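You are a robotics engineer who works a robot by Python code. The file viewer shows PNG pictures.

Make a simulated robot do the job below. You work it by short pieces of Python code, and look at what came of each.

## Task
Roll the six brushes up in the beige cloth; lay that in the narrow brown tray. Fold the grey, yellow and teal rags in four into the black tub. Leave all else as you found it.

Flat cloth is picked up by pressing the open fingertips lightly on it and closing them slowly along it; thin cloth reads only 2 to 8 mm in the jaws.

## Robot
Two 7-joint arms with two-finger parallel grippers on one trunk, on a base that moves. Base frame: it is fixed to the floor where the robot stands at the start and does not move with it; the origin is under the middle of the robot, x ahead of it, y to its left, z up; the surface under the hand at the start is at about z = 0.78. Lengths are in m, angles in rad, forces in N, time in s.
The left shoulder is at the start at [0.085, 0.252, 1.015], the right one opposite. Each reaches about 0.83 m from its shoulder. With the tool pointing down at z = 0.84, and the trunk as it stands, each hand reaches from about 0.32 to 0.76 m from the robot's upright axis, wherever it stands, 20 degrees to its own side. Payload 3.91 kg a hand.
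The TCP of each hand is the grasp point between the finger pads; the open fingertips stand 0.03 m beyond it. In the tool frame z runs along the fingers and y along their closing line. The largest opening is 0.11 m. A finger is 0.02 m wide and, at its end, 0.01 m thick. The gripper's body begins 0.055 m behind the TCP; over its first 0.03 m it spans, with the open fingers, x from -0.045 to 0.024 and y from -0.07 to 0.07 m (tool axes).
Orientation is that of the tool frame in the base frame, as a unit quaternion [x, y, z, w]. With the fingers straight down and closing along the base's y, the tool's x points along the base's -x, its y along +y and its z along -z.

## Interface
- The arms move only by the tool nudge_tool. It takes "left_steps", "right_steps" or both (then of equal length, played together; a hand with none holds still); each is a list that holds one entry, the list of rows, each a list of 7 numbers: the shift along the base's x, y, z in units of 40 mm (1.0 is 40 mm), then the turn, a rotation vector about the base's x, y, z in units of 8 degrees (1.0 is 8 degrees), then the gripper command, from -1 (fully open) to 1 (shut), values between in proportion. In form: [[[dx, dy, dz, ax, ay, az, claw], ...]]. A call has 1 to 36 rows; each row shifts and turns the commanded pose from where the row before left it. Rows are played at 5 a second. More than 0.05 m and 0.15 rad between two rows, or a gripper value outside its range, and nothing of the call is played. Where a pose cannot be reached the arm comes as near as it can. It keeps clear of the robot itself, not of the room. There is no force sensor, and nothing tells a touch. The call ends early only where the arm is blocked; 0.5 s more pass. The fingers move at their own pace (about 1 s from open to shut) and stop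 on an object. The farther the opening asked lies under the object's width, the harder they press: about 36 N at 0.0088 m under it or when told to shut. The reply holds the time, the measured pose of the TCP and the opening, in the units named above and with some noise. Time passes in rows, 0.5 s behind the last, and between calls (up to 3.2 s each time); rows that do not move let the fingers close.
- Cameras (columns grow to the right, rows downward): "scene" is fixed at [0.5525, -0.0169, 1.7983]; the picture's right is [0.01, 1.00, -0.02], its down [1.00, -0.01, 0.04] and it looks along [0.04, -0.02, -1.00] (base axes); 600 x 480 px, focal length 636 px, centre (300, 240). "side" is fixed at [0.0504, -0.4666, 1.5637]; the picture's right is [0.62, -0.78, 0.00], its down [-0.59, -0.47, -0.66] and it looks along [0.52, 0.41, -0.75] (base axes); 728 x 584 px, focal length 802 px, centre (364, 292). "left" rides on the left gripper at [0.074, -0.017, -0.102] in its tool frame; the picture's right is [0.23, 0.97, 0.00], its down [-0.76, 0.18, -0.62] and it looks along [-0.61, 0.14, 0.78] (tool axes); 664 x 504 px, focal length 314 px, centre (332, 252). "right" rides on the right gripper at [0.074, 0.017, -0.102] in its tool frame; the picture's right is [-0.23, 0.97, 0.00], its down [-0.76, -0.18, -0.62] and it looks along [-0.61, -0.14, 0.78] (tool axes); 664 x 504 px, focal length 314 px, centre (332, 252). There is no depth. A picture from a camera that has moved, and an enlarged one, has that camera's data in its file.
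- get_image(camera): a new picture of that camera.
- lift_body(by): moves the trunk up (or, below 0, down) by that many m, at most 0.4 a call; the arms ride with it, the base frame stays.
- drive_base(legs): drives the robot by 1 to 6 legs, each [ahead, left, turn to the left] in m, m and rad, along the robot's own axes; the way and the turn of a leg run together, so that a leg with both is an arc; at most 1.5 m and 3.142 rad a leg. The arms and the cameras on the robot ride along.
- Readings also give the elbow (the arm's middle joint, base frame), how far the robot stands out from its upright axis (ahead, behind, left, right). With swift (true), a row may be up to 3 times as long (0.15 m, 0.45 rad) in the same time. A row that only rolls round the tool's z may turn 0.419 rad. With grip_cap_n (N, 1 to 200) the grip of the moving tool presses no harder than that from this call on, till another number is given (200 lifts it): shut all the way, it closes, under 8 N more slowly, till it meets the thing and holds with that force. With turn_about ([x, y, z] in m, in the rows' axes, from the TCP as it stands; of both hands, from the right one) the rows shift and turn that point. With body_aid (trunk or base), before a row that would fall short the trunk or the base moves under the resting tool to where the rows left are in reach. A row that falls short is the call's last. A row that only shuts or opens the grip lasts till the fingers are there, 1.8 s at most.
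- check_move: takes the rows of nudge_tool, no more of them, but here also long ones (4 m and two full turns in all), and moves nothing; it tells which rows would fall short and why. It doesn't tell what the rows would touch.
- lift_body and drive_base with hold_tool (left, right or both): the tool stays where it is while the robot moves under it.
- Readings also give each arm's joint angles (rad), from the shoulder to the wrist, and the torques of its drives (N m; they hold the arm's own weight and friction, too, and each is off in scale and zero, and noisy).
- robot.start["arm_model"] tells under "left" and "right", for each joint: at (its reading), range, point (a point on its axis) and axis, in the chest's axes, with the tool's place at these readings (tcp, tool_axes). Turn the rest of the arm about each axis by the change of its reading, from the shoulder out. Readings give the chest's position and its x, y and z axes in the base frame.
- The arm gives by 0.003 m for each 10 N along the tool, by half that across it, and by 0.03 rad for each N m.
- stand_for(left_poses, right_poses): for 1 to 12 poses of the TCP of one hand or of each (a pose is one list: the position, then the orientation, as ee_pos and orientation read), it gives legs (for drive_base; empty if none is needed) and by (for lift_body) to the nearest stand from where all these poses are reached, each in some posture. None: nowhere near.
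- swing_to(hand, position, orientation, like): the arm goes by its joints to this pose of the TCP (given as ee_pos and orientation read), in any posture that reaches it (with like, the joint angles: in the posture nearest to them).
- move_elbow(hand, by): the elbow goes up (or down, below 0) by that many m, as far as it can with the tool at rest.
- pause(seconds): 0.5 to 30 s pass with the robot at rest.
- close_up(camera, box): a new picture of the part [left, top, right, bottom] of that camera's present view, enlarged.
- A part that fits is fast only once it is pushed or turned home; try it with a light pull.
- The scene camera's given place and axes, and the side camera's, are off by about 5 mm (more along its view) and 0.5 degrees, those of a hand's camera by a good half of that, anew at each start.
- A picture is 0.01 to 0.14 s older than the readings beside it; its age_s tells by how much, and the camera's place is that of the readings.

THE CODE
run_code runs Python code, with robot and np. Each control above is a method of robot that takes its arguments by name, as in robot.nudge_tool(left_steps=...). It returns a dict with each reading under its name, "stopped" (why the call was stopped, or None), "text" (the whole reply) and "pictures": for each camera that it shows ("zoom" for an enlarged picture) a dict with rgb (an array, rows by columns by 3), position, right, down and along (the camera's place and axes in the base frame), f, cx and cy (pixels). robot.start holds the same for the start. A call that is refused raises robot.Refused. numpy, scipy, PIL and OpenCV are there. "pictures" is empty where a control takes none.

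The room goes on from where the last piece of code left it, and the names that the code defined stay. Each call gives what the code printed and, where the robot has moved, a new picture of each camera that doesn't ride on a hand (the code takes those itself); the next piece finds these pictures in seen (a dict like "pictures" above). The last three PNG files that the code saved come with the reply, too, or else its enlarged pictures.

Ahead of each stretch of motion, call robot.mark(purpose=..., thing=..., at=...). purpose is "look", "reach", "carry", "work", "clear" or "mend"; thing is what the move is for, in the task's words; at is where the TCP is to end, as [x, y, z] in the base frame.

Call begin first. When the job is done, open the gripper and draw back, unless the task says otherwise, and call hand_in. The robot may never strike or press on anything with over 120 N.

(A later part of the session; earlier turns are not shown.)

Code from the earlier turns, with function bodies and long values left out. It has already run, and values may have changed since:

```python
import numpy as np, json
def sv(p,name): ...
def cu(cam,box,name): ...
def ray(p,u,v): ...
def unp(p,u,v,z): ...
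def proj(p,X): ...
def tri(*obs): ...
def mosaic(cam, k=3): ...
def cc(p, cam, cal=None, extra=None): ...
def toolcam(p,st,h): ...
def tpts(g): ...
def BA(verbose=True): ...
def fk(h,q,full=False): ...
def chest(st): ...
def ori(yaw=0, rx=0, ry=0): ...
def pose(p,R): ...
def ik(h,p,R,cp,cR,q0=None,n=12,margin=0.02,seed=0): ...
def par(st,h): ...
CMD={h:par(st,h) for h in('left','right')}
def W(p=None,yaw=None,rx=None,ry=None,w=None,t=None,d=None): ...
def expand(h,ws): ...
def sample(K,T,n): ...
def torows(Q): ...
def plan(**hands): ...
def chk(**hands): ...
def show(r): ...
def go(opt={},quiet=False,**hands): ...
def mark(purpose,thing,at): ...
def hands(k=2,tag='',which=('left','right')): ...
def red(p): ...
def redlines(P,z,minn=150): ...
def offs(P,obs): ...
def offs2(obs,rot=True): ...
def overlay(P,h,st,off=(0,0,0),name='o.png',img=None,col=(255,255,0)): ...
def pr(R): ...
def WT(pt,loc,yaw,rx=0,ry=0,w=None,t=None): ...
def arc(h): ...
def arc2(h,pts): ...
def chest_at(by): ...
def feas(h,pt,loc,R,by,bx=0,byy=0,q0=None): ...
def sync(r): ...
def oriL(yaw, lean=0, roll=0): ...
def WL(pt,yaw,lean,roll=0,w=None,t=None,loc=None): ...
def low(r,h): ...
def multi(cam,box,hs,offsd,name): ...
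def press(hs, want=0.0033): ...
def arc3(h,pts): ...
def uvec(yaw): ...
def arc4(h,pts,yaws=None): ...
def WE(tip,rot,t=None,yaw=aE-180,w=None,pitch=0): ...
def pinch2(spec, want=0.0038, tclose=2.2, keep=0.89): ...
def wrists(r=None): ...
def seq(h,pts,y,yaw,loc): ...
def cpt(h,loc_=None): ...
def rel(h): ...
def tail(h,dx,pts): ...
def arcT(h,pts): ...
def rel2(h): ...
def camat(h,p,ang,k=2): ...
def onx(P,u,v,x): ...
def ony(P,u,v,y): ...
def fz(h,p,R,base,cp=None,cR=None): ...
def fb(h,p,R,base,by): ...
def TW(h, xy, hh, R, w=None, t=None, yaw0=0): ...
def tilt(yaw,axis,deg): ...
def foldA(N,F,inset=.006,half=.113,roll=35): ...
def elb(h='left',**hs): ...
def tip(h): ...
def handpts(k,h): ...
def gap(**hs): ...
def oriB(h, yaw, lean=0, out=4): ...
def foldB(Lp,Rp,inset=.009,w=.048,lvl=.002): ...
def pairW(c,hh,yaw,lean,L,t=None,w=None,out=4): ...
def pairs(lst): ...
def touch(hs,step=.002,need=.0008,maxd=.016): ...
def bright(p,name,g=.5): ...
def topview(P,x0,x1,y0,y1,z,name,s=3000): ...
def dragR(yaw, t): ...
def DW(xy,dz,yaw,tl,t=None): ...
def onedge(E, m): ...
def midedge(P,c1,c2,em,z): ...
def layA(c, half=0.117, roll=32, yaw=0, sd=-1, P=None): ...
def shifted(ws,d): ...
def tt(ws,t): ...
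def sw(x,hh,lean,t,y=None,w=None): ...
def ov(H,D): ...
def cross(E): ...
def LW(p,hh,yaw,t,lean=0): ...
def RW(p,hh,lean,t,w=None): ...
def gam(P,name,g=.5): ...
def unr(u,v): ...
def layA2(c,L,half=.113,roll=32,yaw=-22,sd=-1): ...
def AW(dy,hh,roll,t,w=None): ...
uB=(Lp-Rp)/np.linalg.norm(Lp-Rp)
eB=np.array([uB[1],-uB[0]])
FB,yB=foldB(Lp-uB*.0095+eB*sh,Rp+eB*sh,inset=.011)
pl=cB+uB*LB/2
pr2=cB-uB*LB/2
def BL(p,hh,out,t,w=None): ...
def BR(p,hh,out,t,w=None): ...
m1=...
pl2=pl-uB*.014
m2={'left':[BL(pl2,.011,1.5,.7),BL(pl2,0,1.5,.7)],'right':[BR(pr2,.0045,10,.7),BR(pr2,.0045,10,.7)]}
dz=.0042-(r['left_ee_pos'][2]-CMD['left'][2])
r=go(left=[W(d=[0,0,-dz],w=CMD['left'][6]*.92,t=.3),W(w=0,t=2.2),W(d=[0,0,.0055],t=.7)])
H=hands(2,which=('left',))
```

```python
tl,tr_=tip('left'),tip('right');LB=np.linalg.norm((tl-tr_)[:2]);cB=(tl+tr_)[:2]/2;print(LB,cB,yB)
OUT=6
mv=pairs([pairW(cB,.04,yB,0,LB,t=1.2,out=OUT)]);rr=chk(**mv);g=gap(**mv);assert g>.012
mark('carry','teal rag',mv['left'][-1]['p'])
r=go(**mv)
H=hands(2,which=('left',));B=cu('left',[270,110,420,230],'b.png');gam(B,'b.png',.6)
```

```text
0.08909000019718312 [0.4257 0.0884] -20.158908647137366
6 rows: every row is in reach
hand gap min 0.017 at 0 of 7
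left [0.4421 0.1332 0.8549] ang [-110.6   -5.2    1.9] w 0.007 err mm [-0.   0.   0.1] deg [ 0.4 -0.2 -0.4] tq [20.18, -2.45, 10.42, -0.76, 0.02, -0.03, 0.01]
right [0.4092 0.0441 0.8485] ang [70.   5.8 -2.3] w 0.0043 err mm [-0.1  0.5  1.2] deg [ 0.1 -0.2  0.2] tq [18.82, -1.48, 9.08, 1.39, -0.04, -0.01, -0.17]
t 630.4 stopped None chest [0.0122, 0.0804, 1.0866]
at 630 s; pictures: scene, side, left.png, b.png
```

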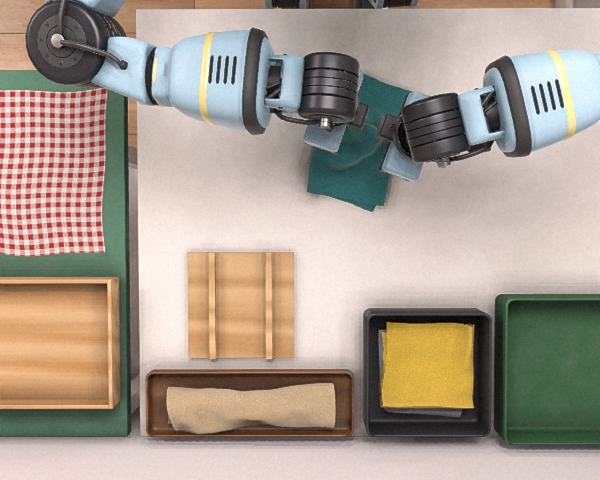

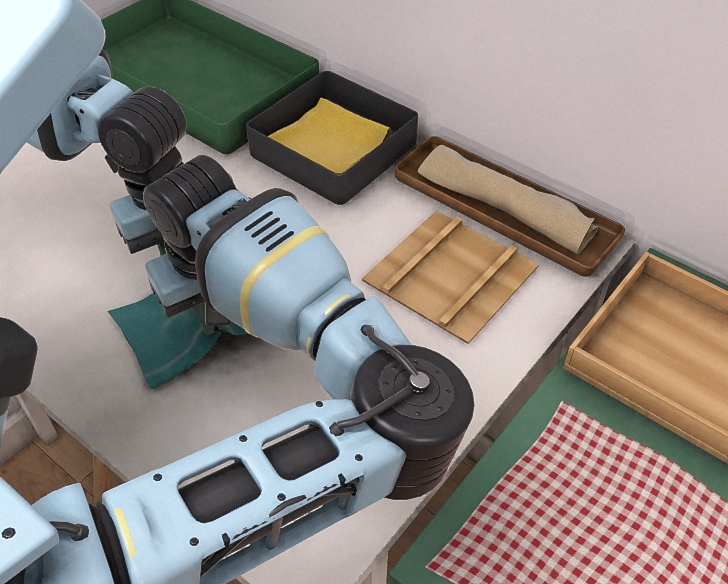

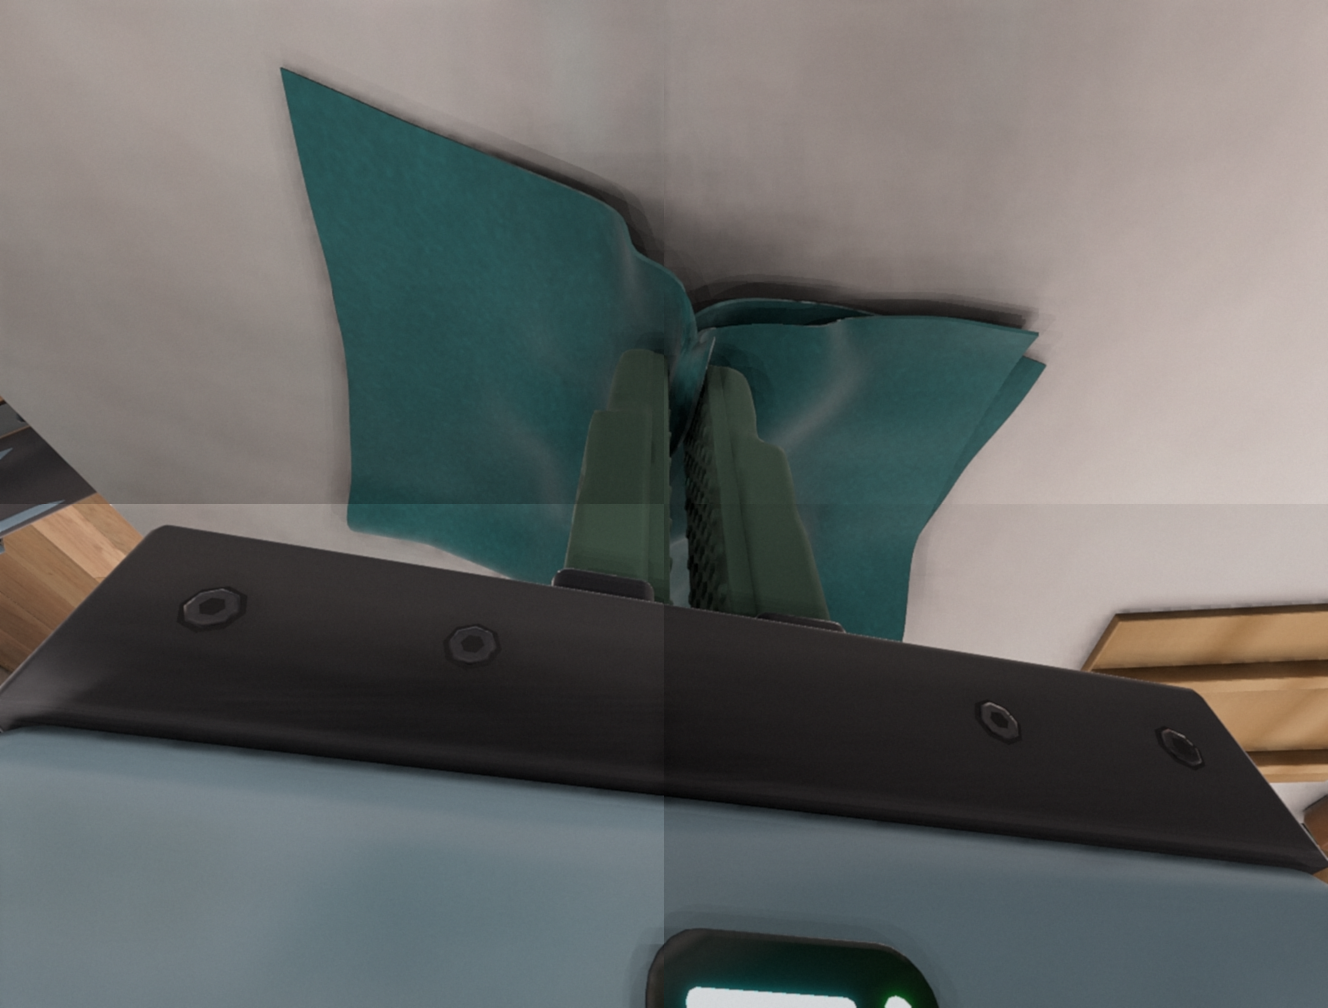

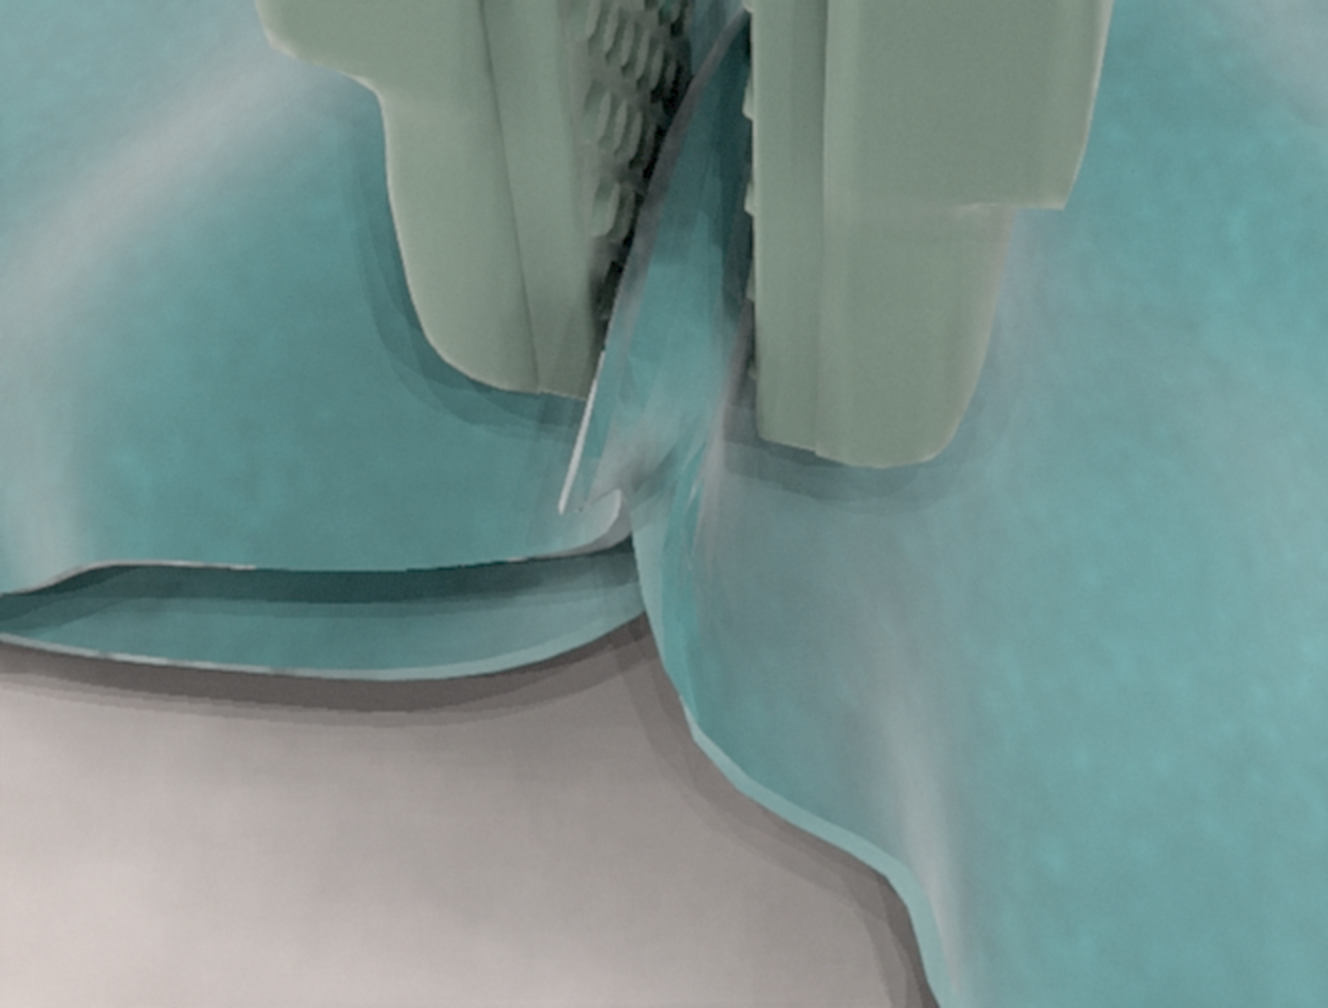

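```python
r=go(**pairs([pairW(cB,.085,yB,0,LB,t=1.1,out=OUT)]))
H=hands(2,which=('left',));B=cu('left',[260,80,430,230],'b.png');gam(B,'b.png',.6)
```

```text
left [0.4425 0.1332 0.9   ] ang [-110.6   -5.2    2.1] w 0.007 err mm [0.4 0.  0.2] deg [ 0.4 -0.  -0.4] tq [20.12, -1.25, 10.51, -0.93, -0.11, 0.02, 0.09]
right [0.4096 0.0441 0.8931] ang [70.1  5.8 -2.1] w 0.0043 err mm [0.3 0.5 0.8] deg [ 0.2 -0.1  0.3] tq [18.52, -2.16, 9.08, 1.34, -0.11, 0.04, -0.25]
t 632.1 stopped None chest [0.0123, 0.0804, 1.0865]
at 632 s; pictures: scene, side, left.png, b.png
```

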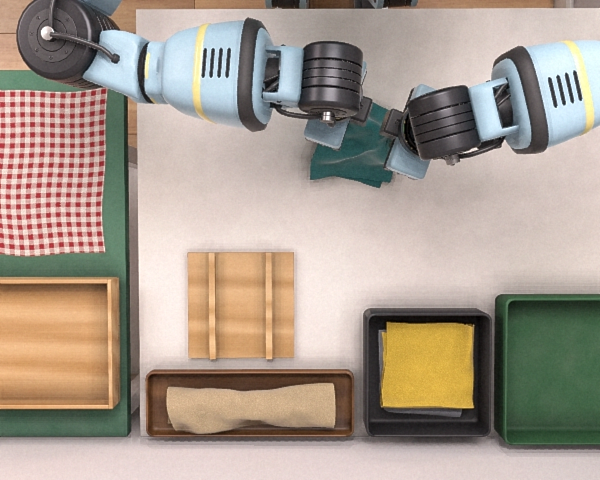

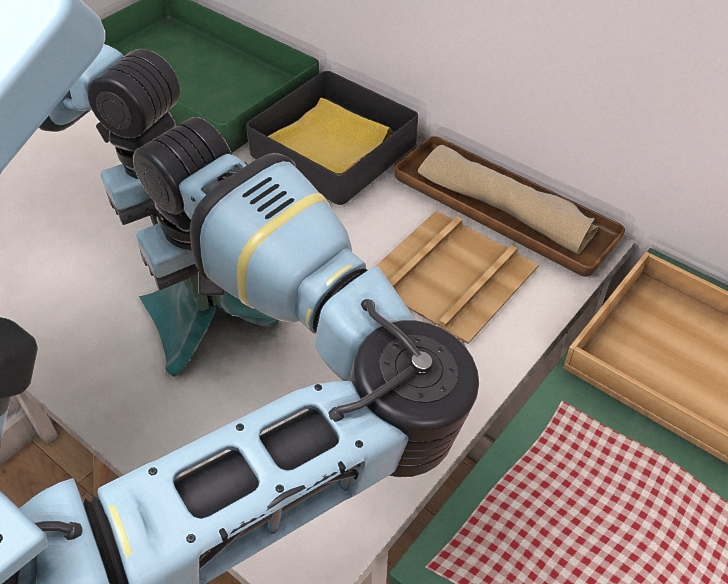

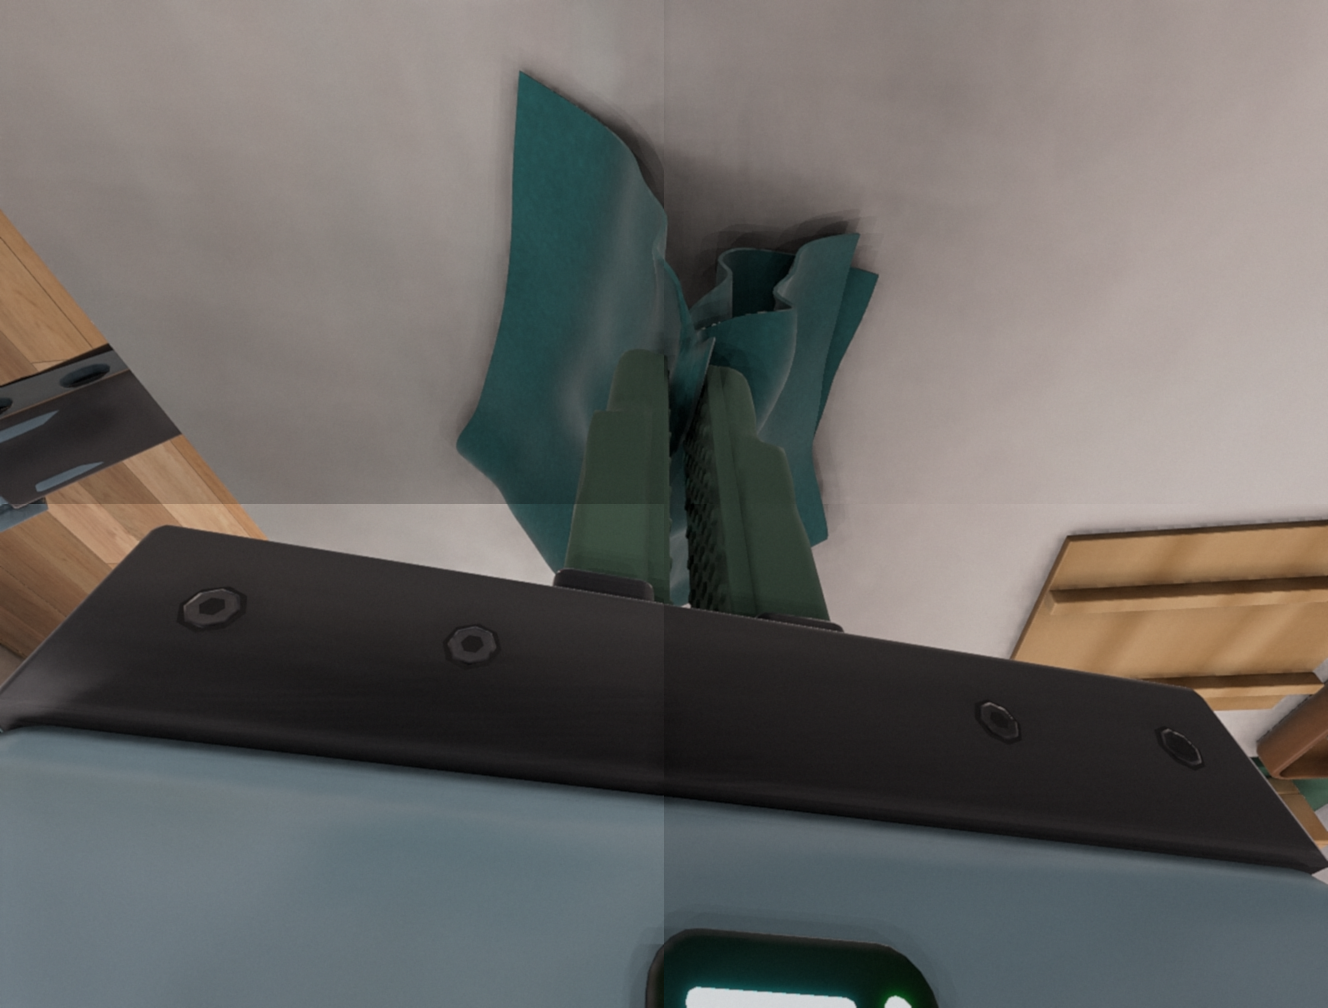

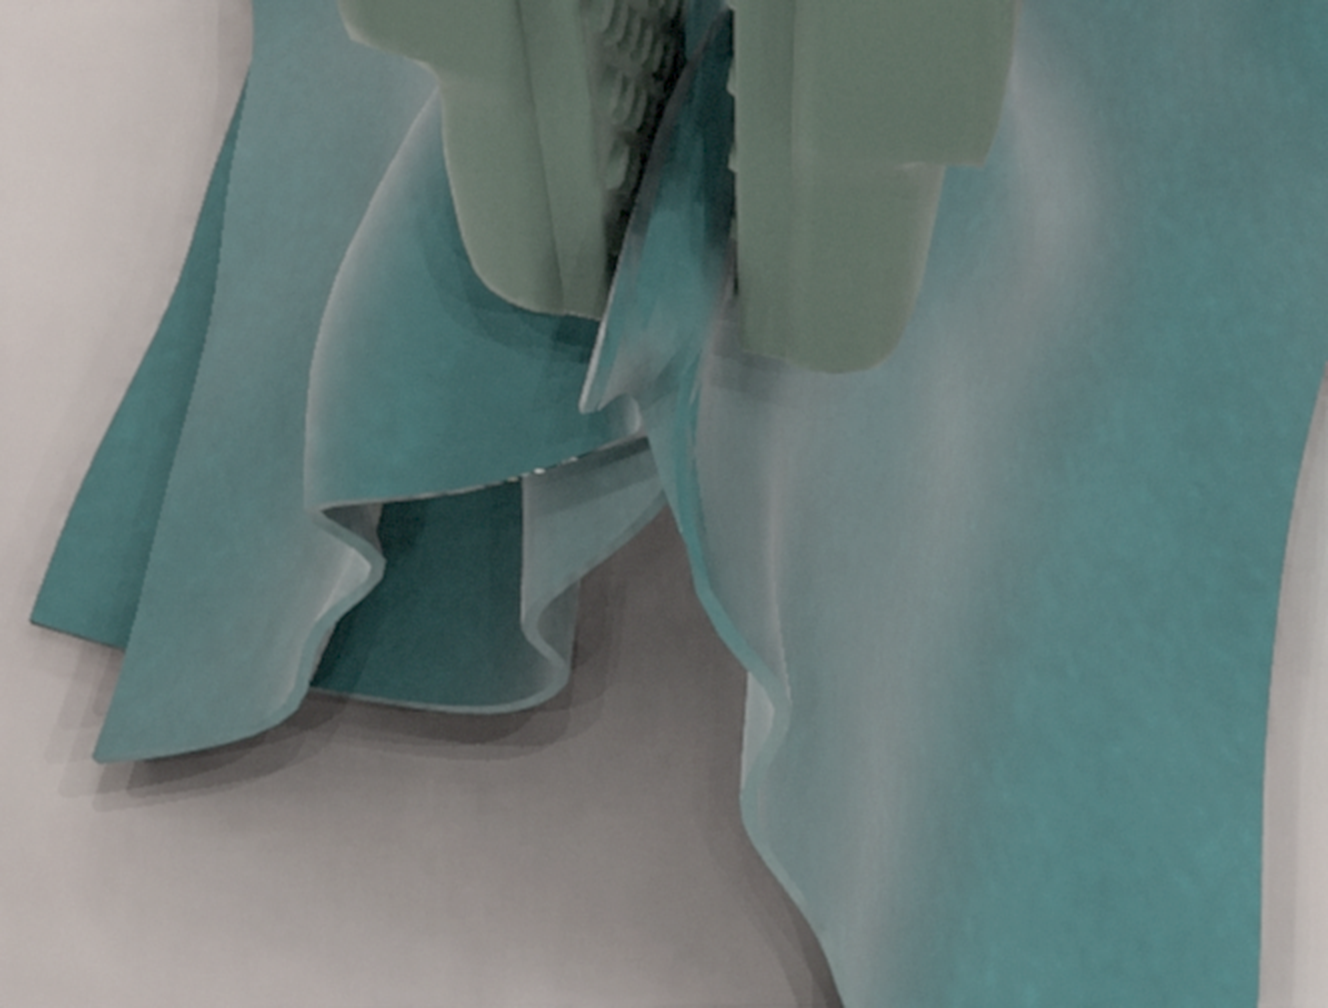

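```python
yT2=.171;cT=np.array([.64-.1245,yT2-.0845])
mv=pairs([pairW(cB+[.008,0],.13,yB*.85,0,LB,t=.9,out=OUT),pairW(cT,.165,0,0,LB,t=1.7,out=OUT)])
rr=chk(**mv);g=gap(**mv);assert 'every row' in rr['text'] and g>.012
mark('carry','teal rag',mv['left'][-1]['p'])
r=go(**mv)
H=hands(2);A=cu('side',[150,130,350,310],'a.png')
```

```text
13 rows: every row is in reach
hand gap min 0.017 at 8 of 14
left [0.5159 0.1339 0.9795] ang [-90.3  -5.8  -0.1] w 0.0073 err mm [ 0.4 -0.3 -0.3] deg [ 0.2 -0.1 -0.3] tq [21.49, -1.97, 10.46, -1.85, 0.01, 0.03, -0.02]
right [0.5158 0.0391 0.9731] ang [90.2  6.2  0.1] w 0.0043 err mm [0.3 0.3 0.8] deg [0.2 0.1 0.2] tq [21.42, -1.25, 8.77, 1.53, -0.16, 0.3, -0.19]
t 635.2 stopped None chest [0.0121, 0.0805, 1.087]
at 636 s; pictures: scene, side, left.png, right.png, a.png
```

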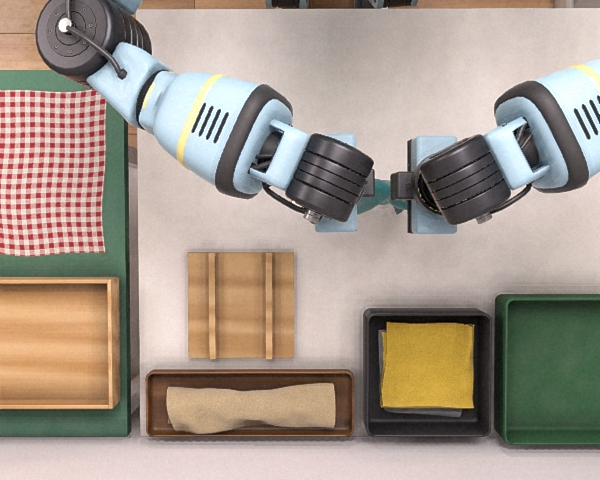

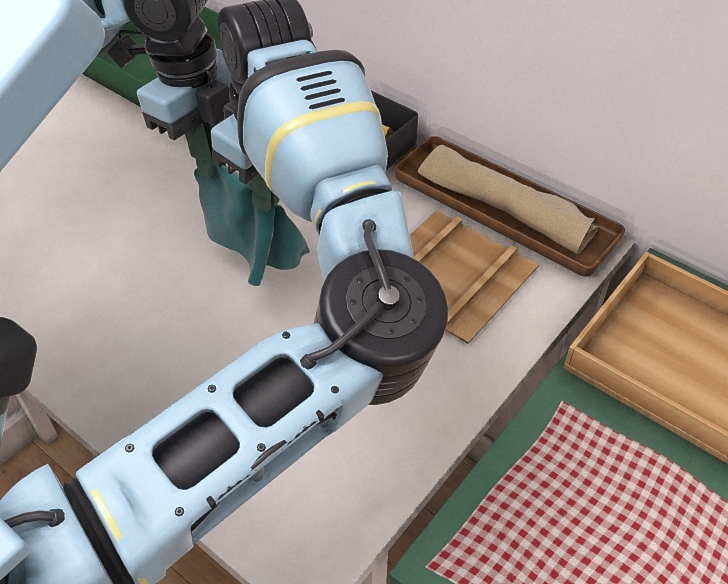

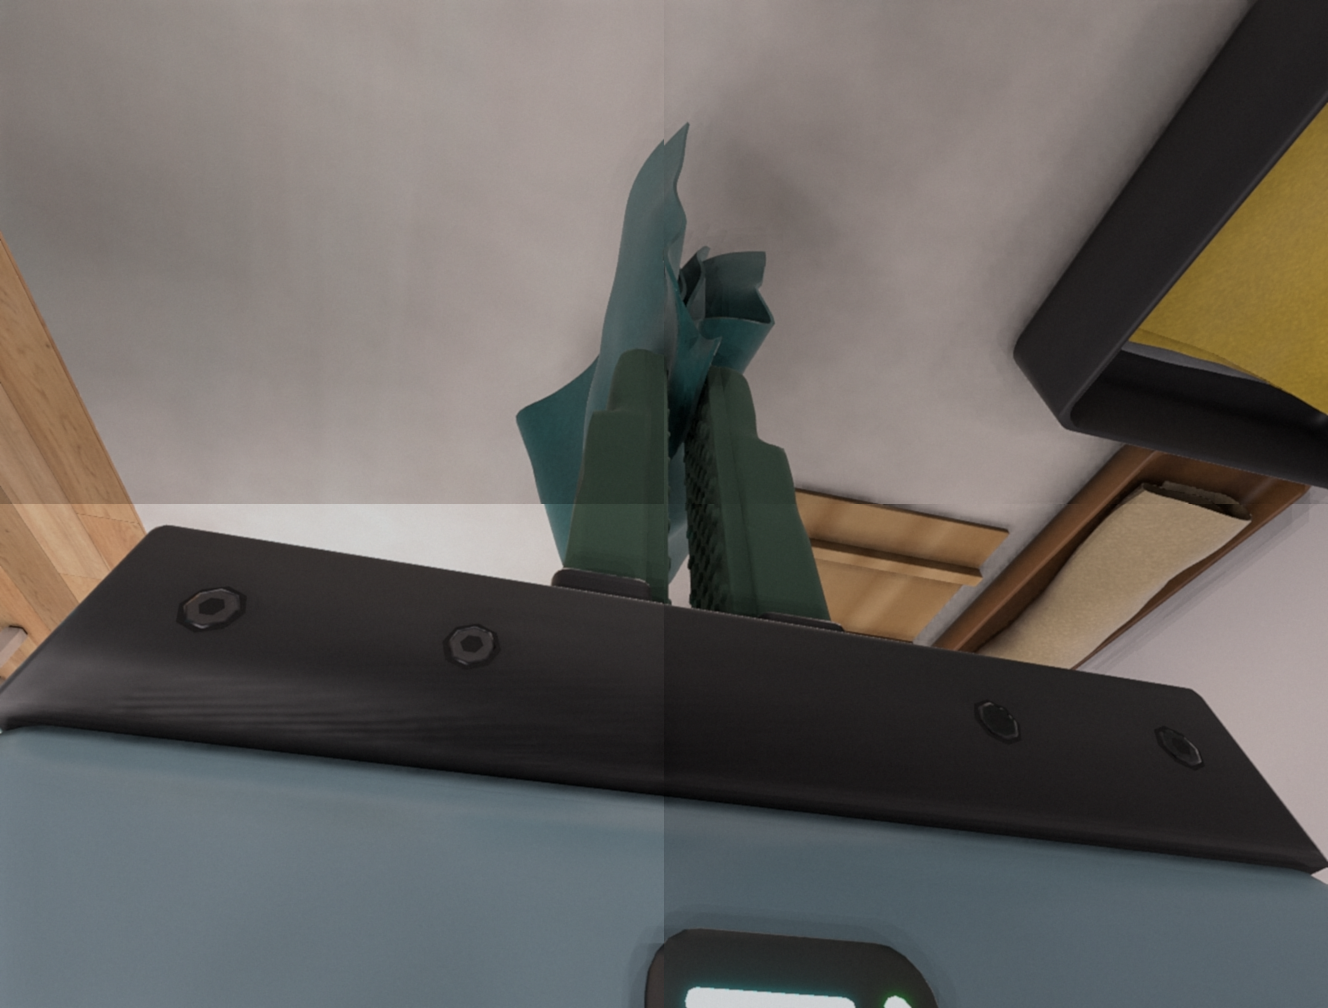

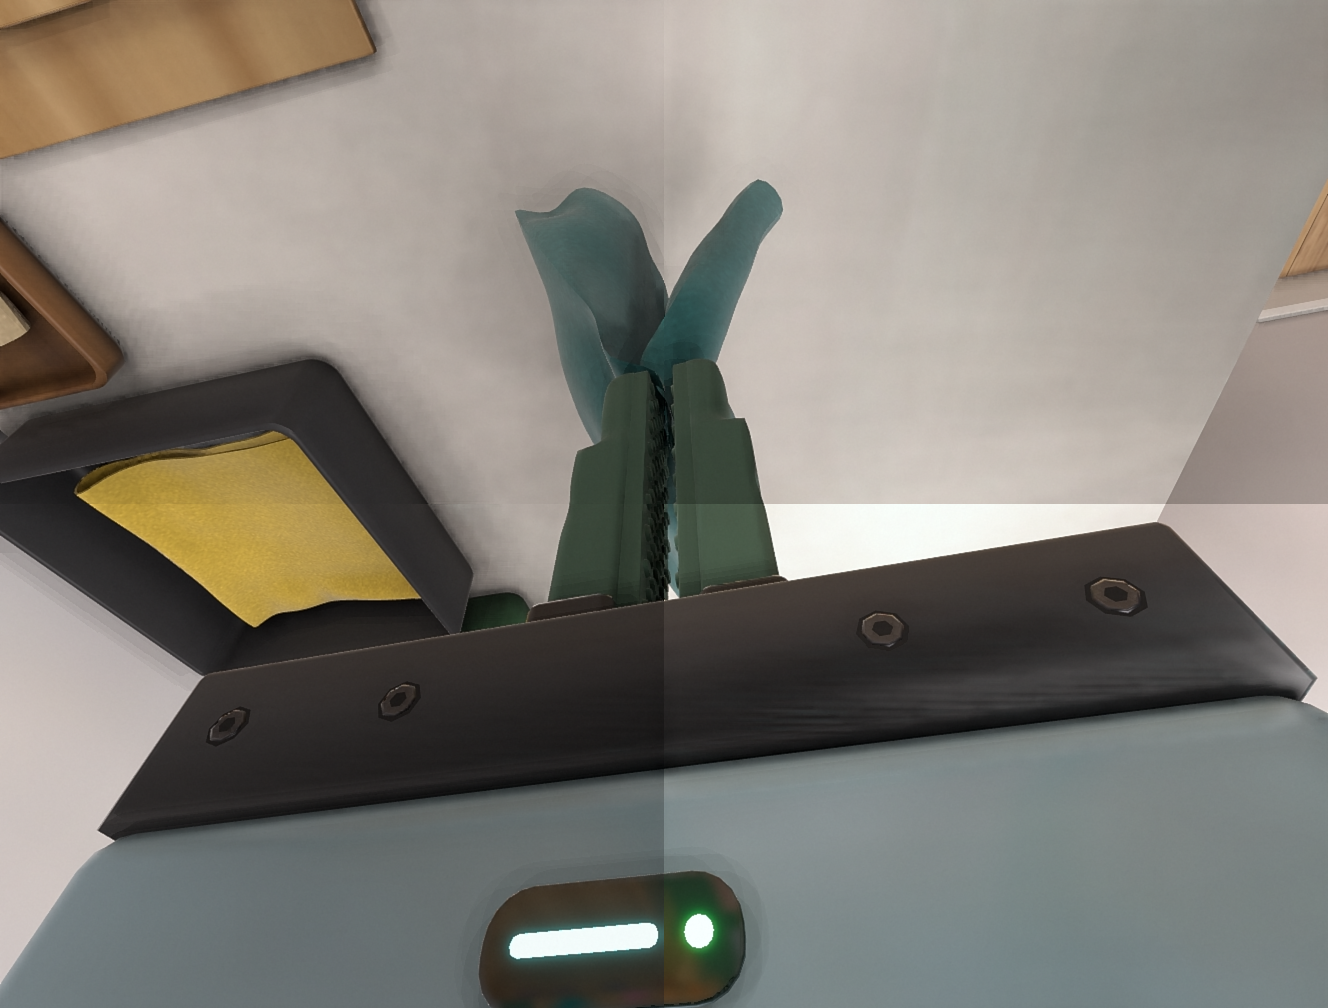

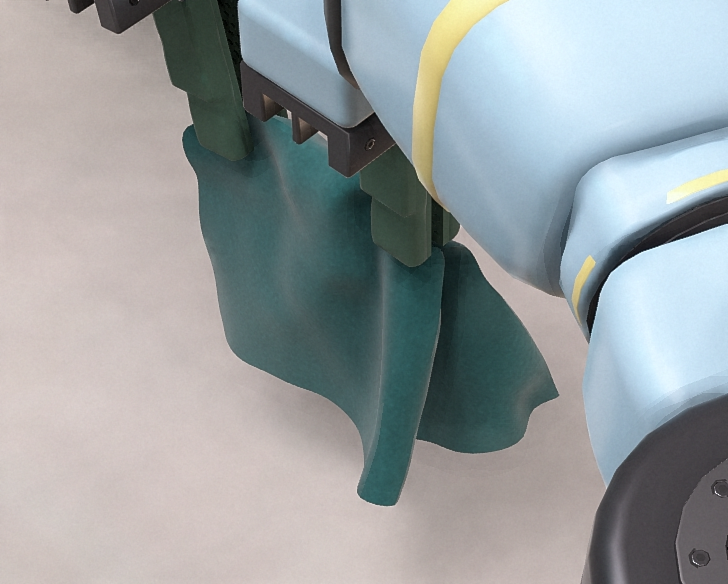

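```python
mark('carry','teal rag',CMD['left'][:3]+[.1245,.0845,0])
r=robot.drive_base(legs=[[.1225,.0845,0]]);print(r['stopped']);sync(r);show(r);print(r['left_elbow'])
H=hands(2);A=cu('side',[180,80,400,260],'a.png')
```

```text
None
left [0.638  0.2195 0.9792] ang [-90.3  -5.8  -0.1] w 0.0073 err mm [0. 0. 0.] deg [-0. -0.  0.] tq [21.32, -1.47, 10.24, -1.87, 0.05, 0.1, -0.07]
right [0.6375 0.1243 0.9722] ang [90.2  6.2  0.1] w 0.0043 err mm [0. 0. 0.] deg [-0. -0.  0.] tq [21.7, -1.16, 9.5, 1.41, -0.05, 0.02, -0.21]
t 638.0 stopped None chest [0.1342, 0.1656, 1.0873]
[0.4701, 0.496, 1.137]
at 639 s; pictures: scene, side, left.png, right.png, a.png
```

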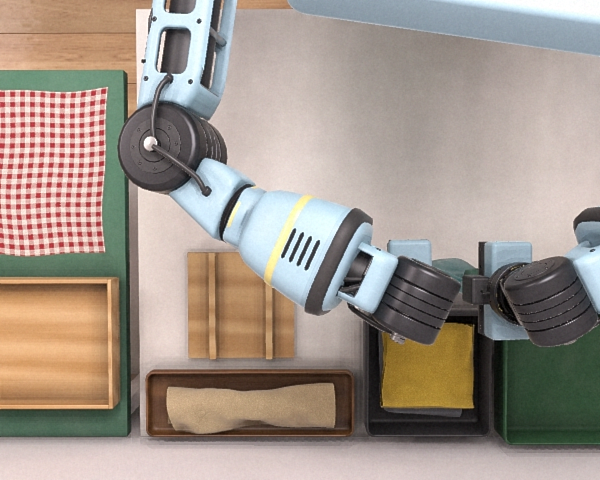

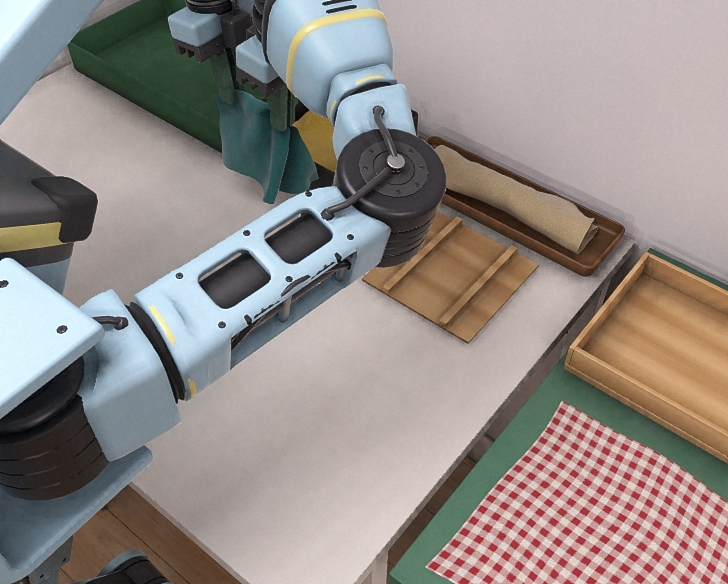

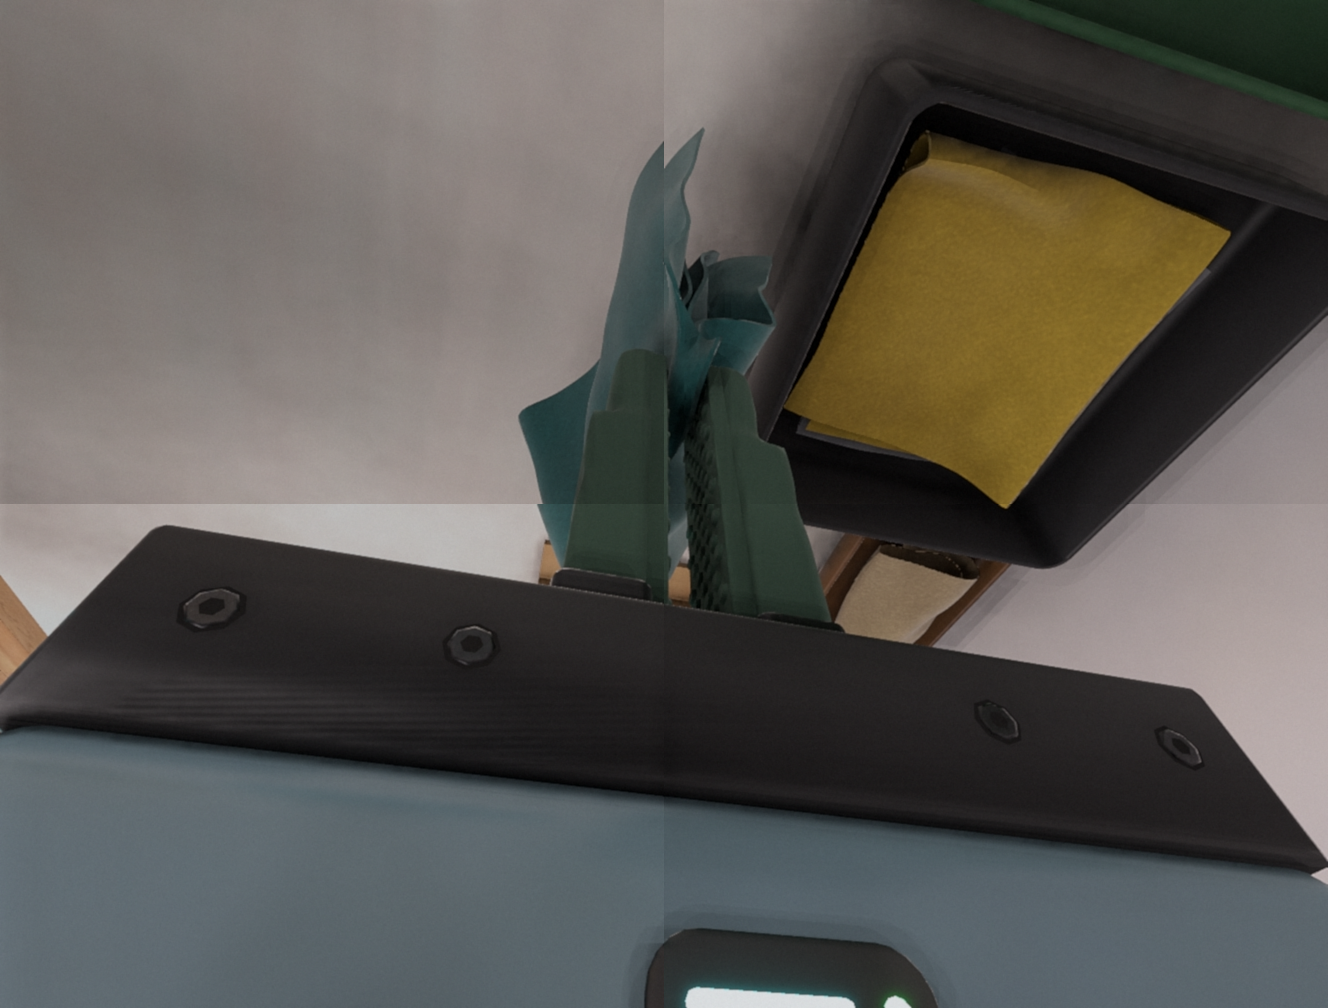

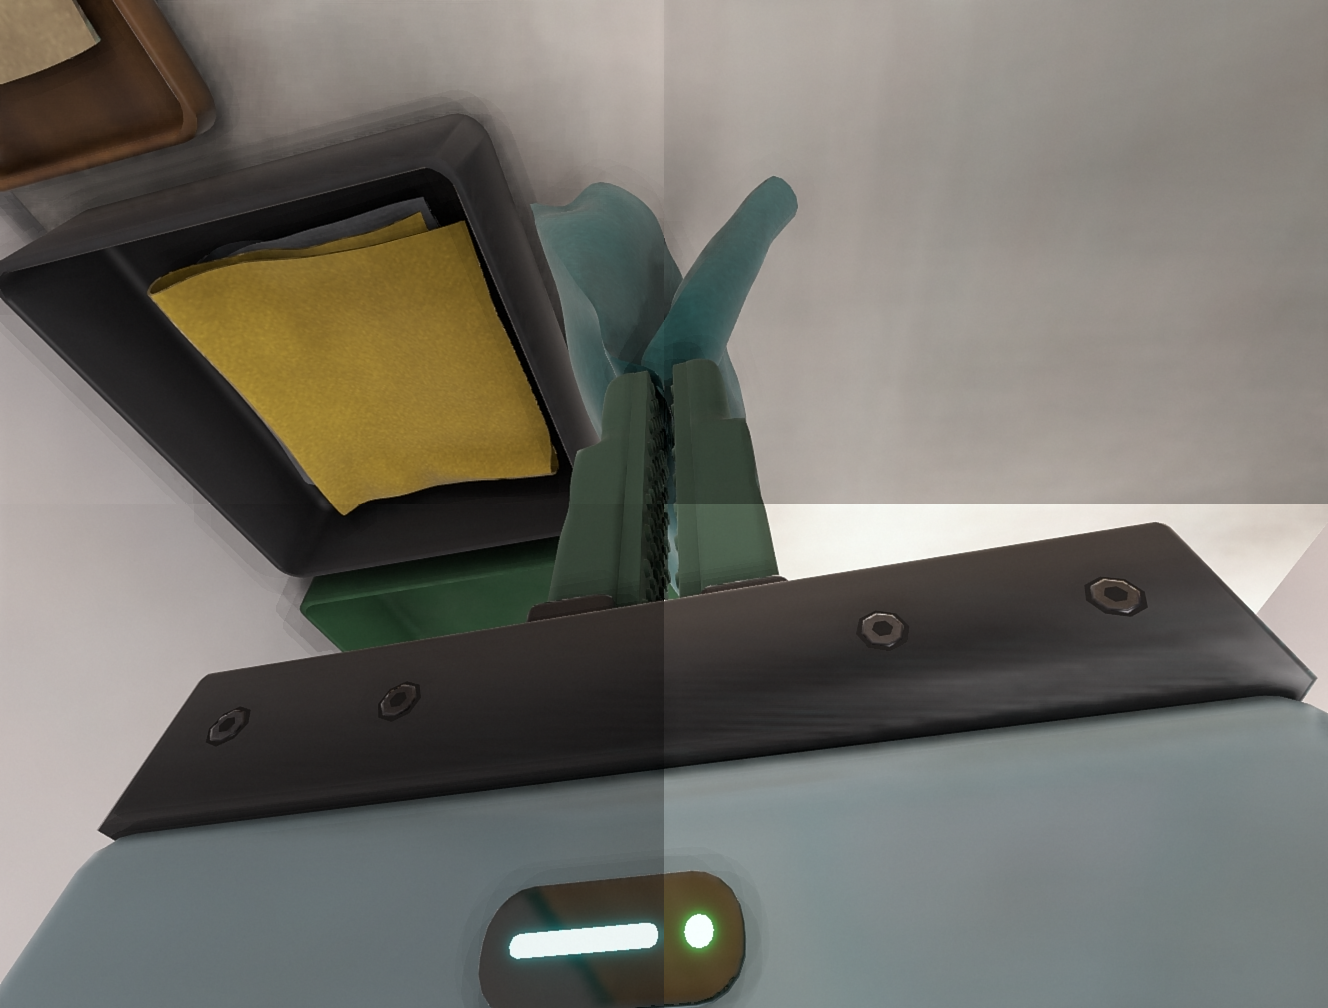

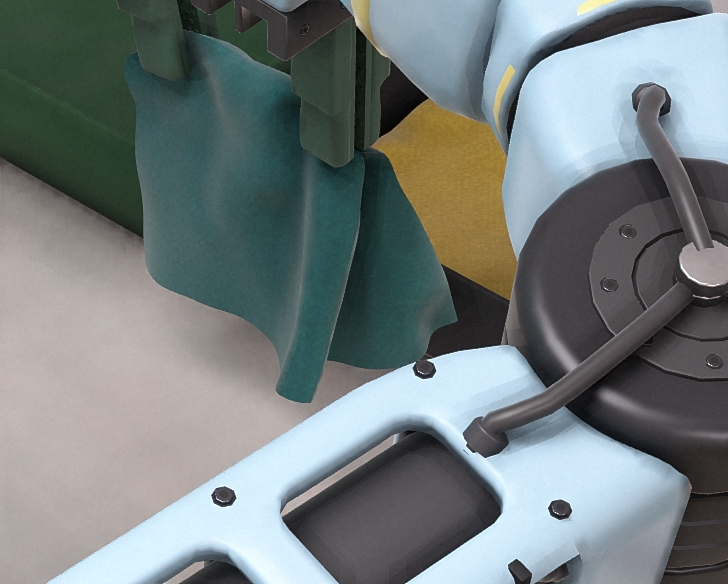

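```python
L_,R_=H['left'],H['right'];Ac=cc(A,'side')
print('yel FR',tri((L_,1005,506),(R_,150,293)),'FL',tri((L_,1229,233),(R_,345,514)))
print('near tube',tri((L_,519,413),(R_,790,200)),'far tube tip',tri((R_,531,205),(Ac,456,321)))
for z in(.83,.845):print('near-left corner',unp(L_,703,129,z).round(3),'far-left',unp(L_,770,257,z).round(3),'far tube',unp(R_,600,183,z).round(3))
yT2=.174
def sw(x,hh,lean,t,y=None,w=None):return pairW([x,yT2 if y is None else y],hh,0,lean,LB,t=t,w=w,out=OUT)
S1=[sw(.648,.148,0,.7),sw(.70,.128,0,1.1),sw(.75,.105,-6,1.0)]
S2=[sw(.79,.082,-13,1.0),sw(.818,.064,-20,1.2)]
mv=pairs(S1+S2);chk(**mv);gap(**mv);o=elb(**mv)
```

```text
yel FR (array([0.8457, 0.1092, 0.8232]), [0.0036, 0.0036]) FL (array([0.8574, 0.2552, 0.8065]), [0.0038, 0.0038])
near tube (array([0.5895, 0.1244, 0.8453]), [0.0007, 0.0007]) far tube tip (array([0.6773, 0.1083, 0.837 ]), [0.0002, 0.0002])
near-left corner [0.641 0.248 0.83 ] far-left [0.678 0.211 0.83 ] far tube [0.653 0.109 0.83 ]
near-left corner [0.64  0.251 0.845] far-left [0.674 0.217 0.845] far tube [0.651 0.105 0.845]
25 rows: every row is in reach
hand gap min 0.018 at 0 of 26
left elbow y max 0.496 end [0.486 0.41  1.074] z min 1.074 wrist y max 0.242
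at 639 s; pictures: scene, side
```

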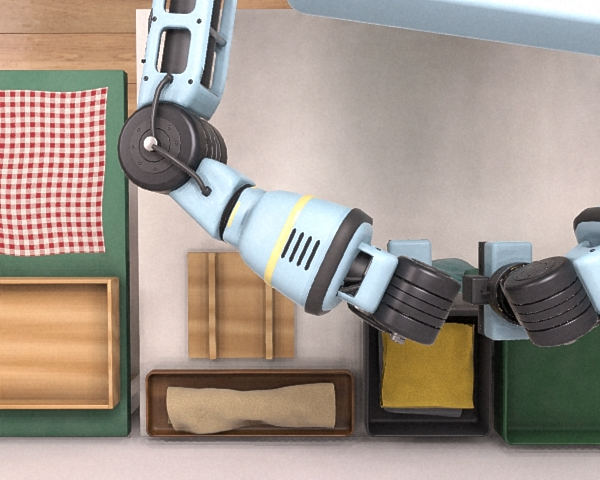

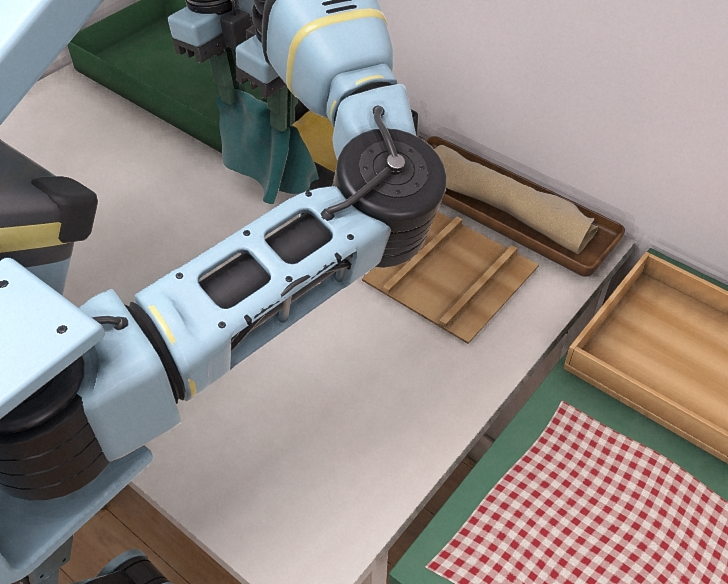

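```python
mark('carry','teal rag',S2[-1]['left']['p'])
r=go(**pairs(S1))
H=hands(2)
```

```text
left [0.747  0.2216 0.9202] ang [-90.   -5.9  -5.9] w 0.0073 err mm [ 0.1 -0.1  0.5] deg [ 0.1  0.1 -0. ] tq [24.01, -2.52, 8.57, -1.0, -0.11, 0.17, 0.02]
right [0.7467 0.1261 0.9122] ang [89.9  5.9 -5.9] w 0.0043 err mm [-0.2 -0.2  0. ] deg [-0.1  0.1 -0.2] tq [24.35, -0.9, 6.75, 2.45, -0.15, 0.21, -0.28]
t 643.0 stopped None chest [0.1339, 0.1656, 1.0877]
at 643 s; pictures: scene, side, left.png, right.png
```

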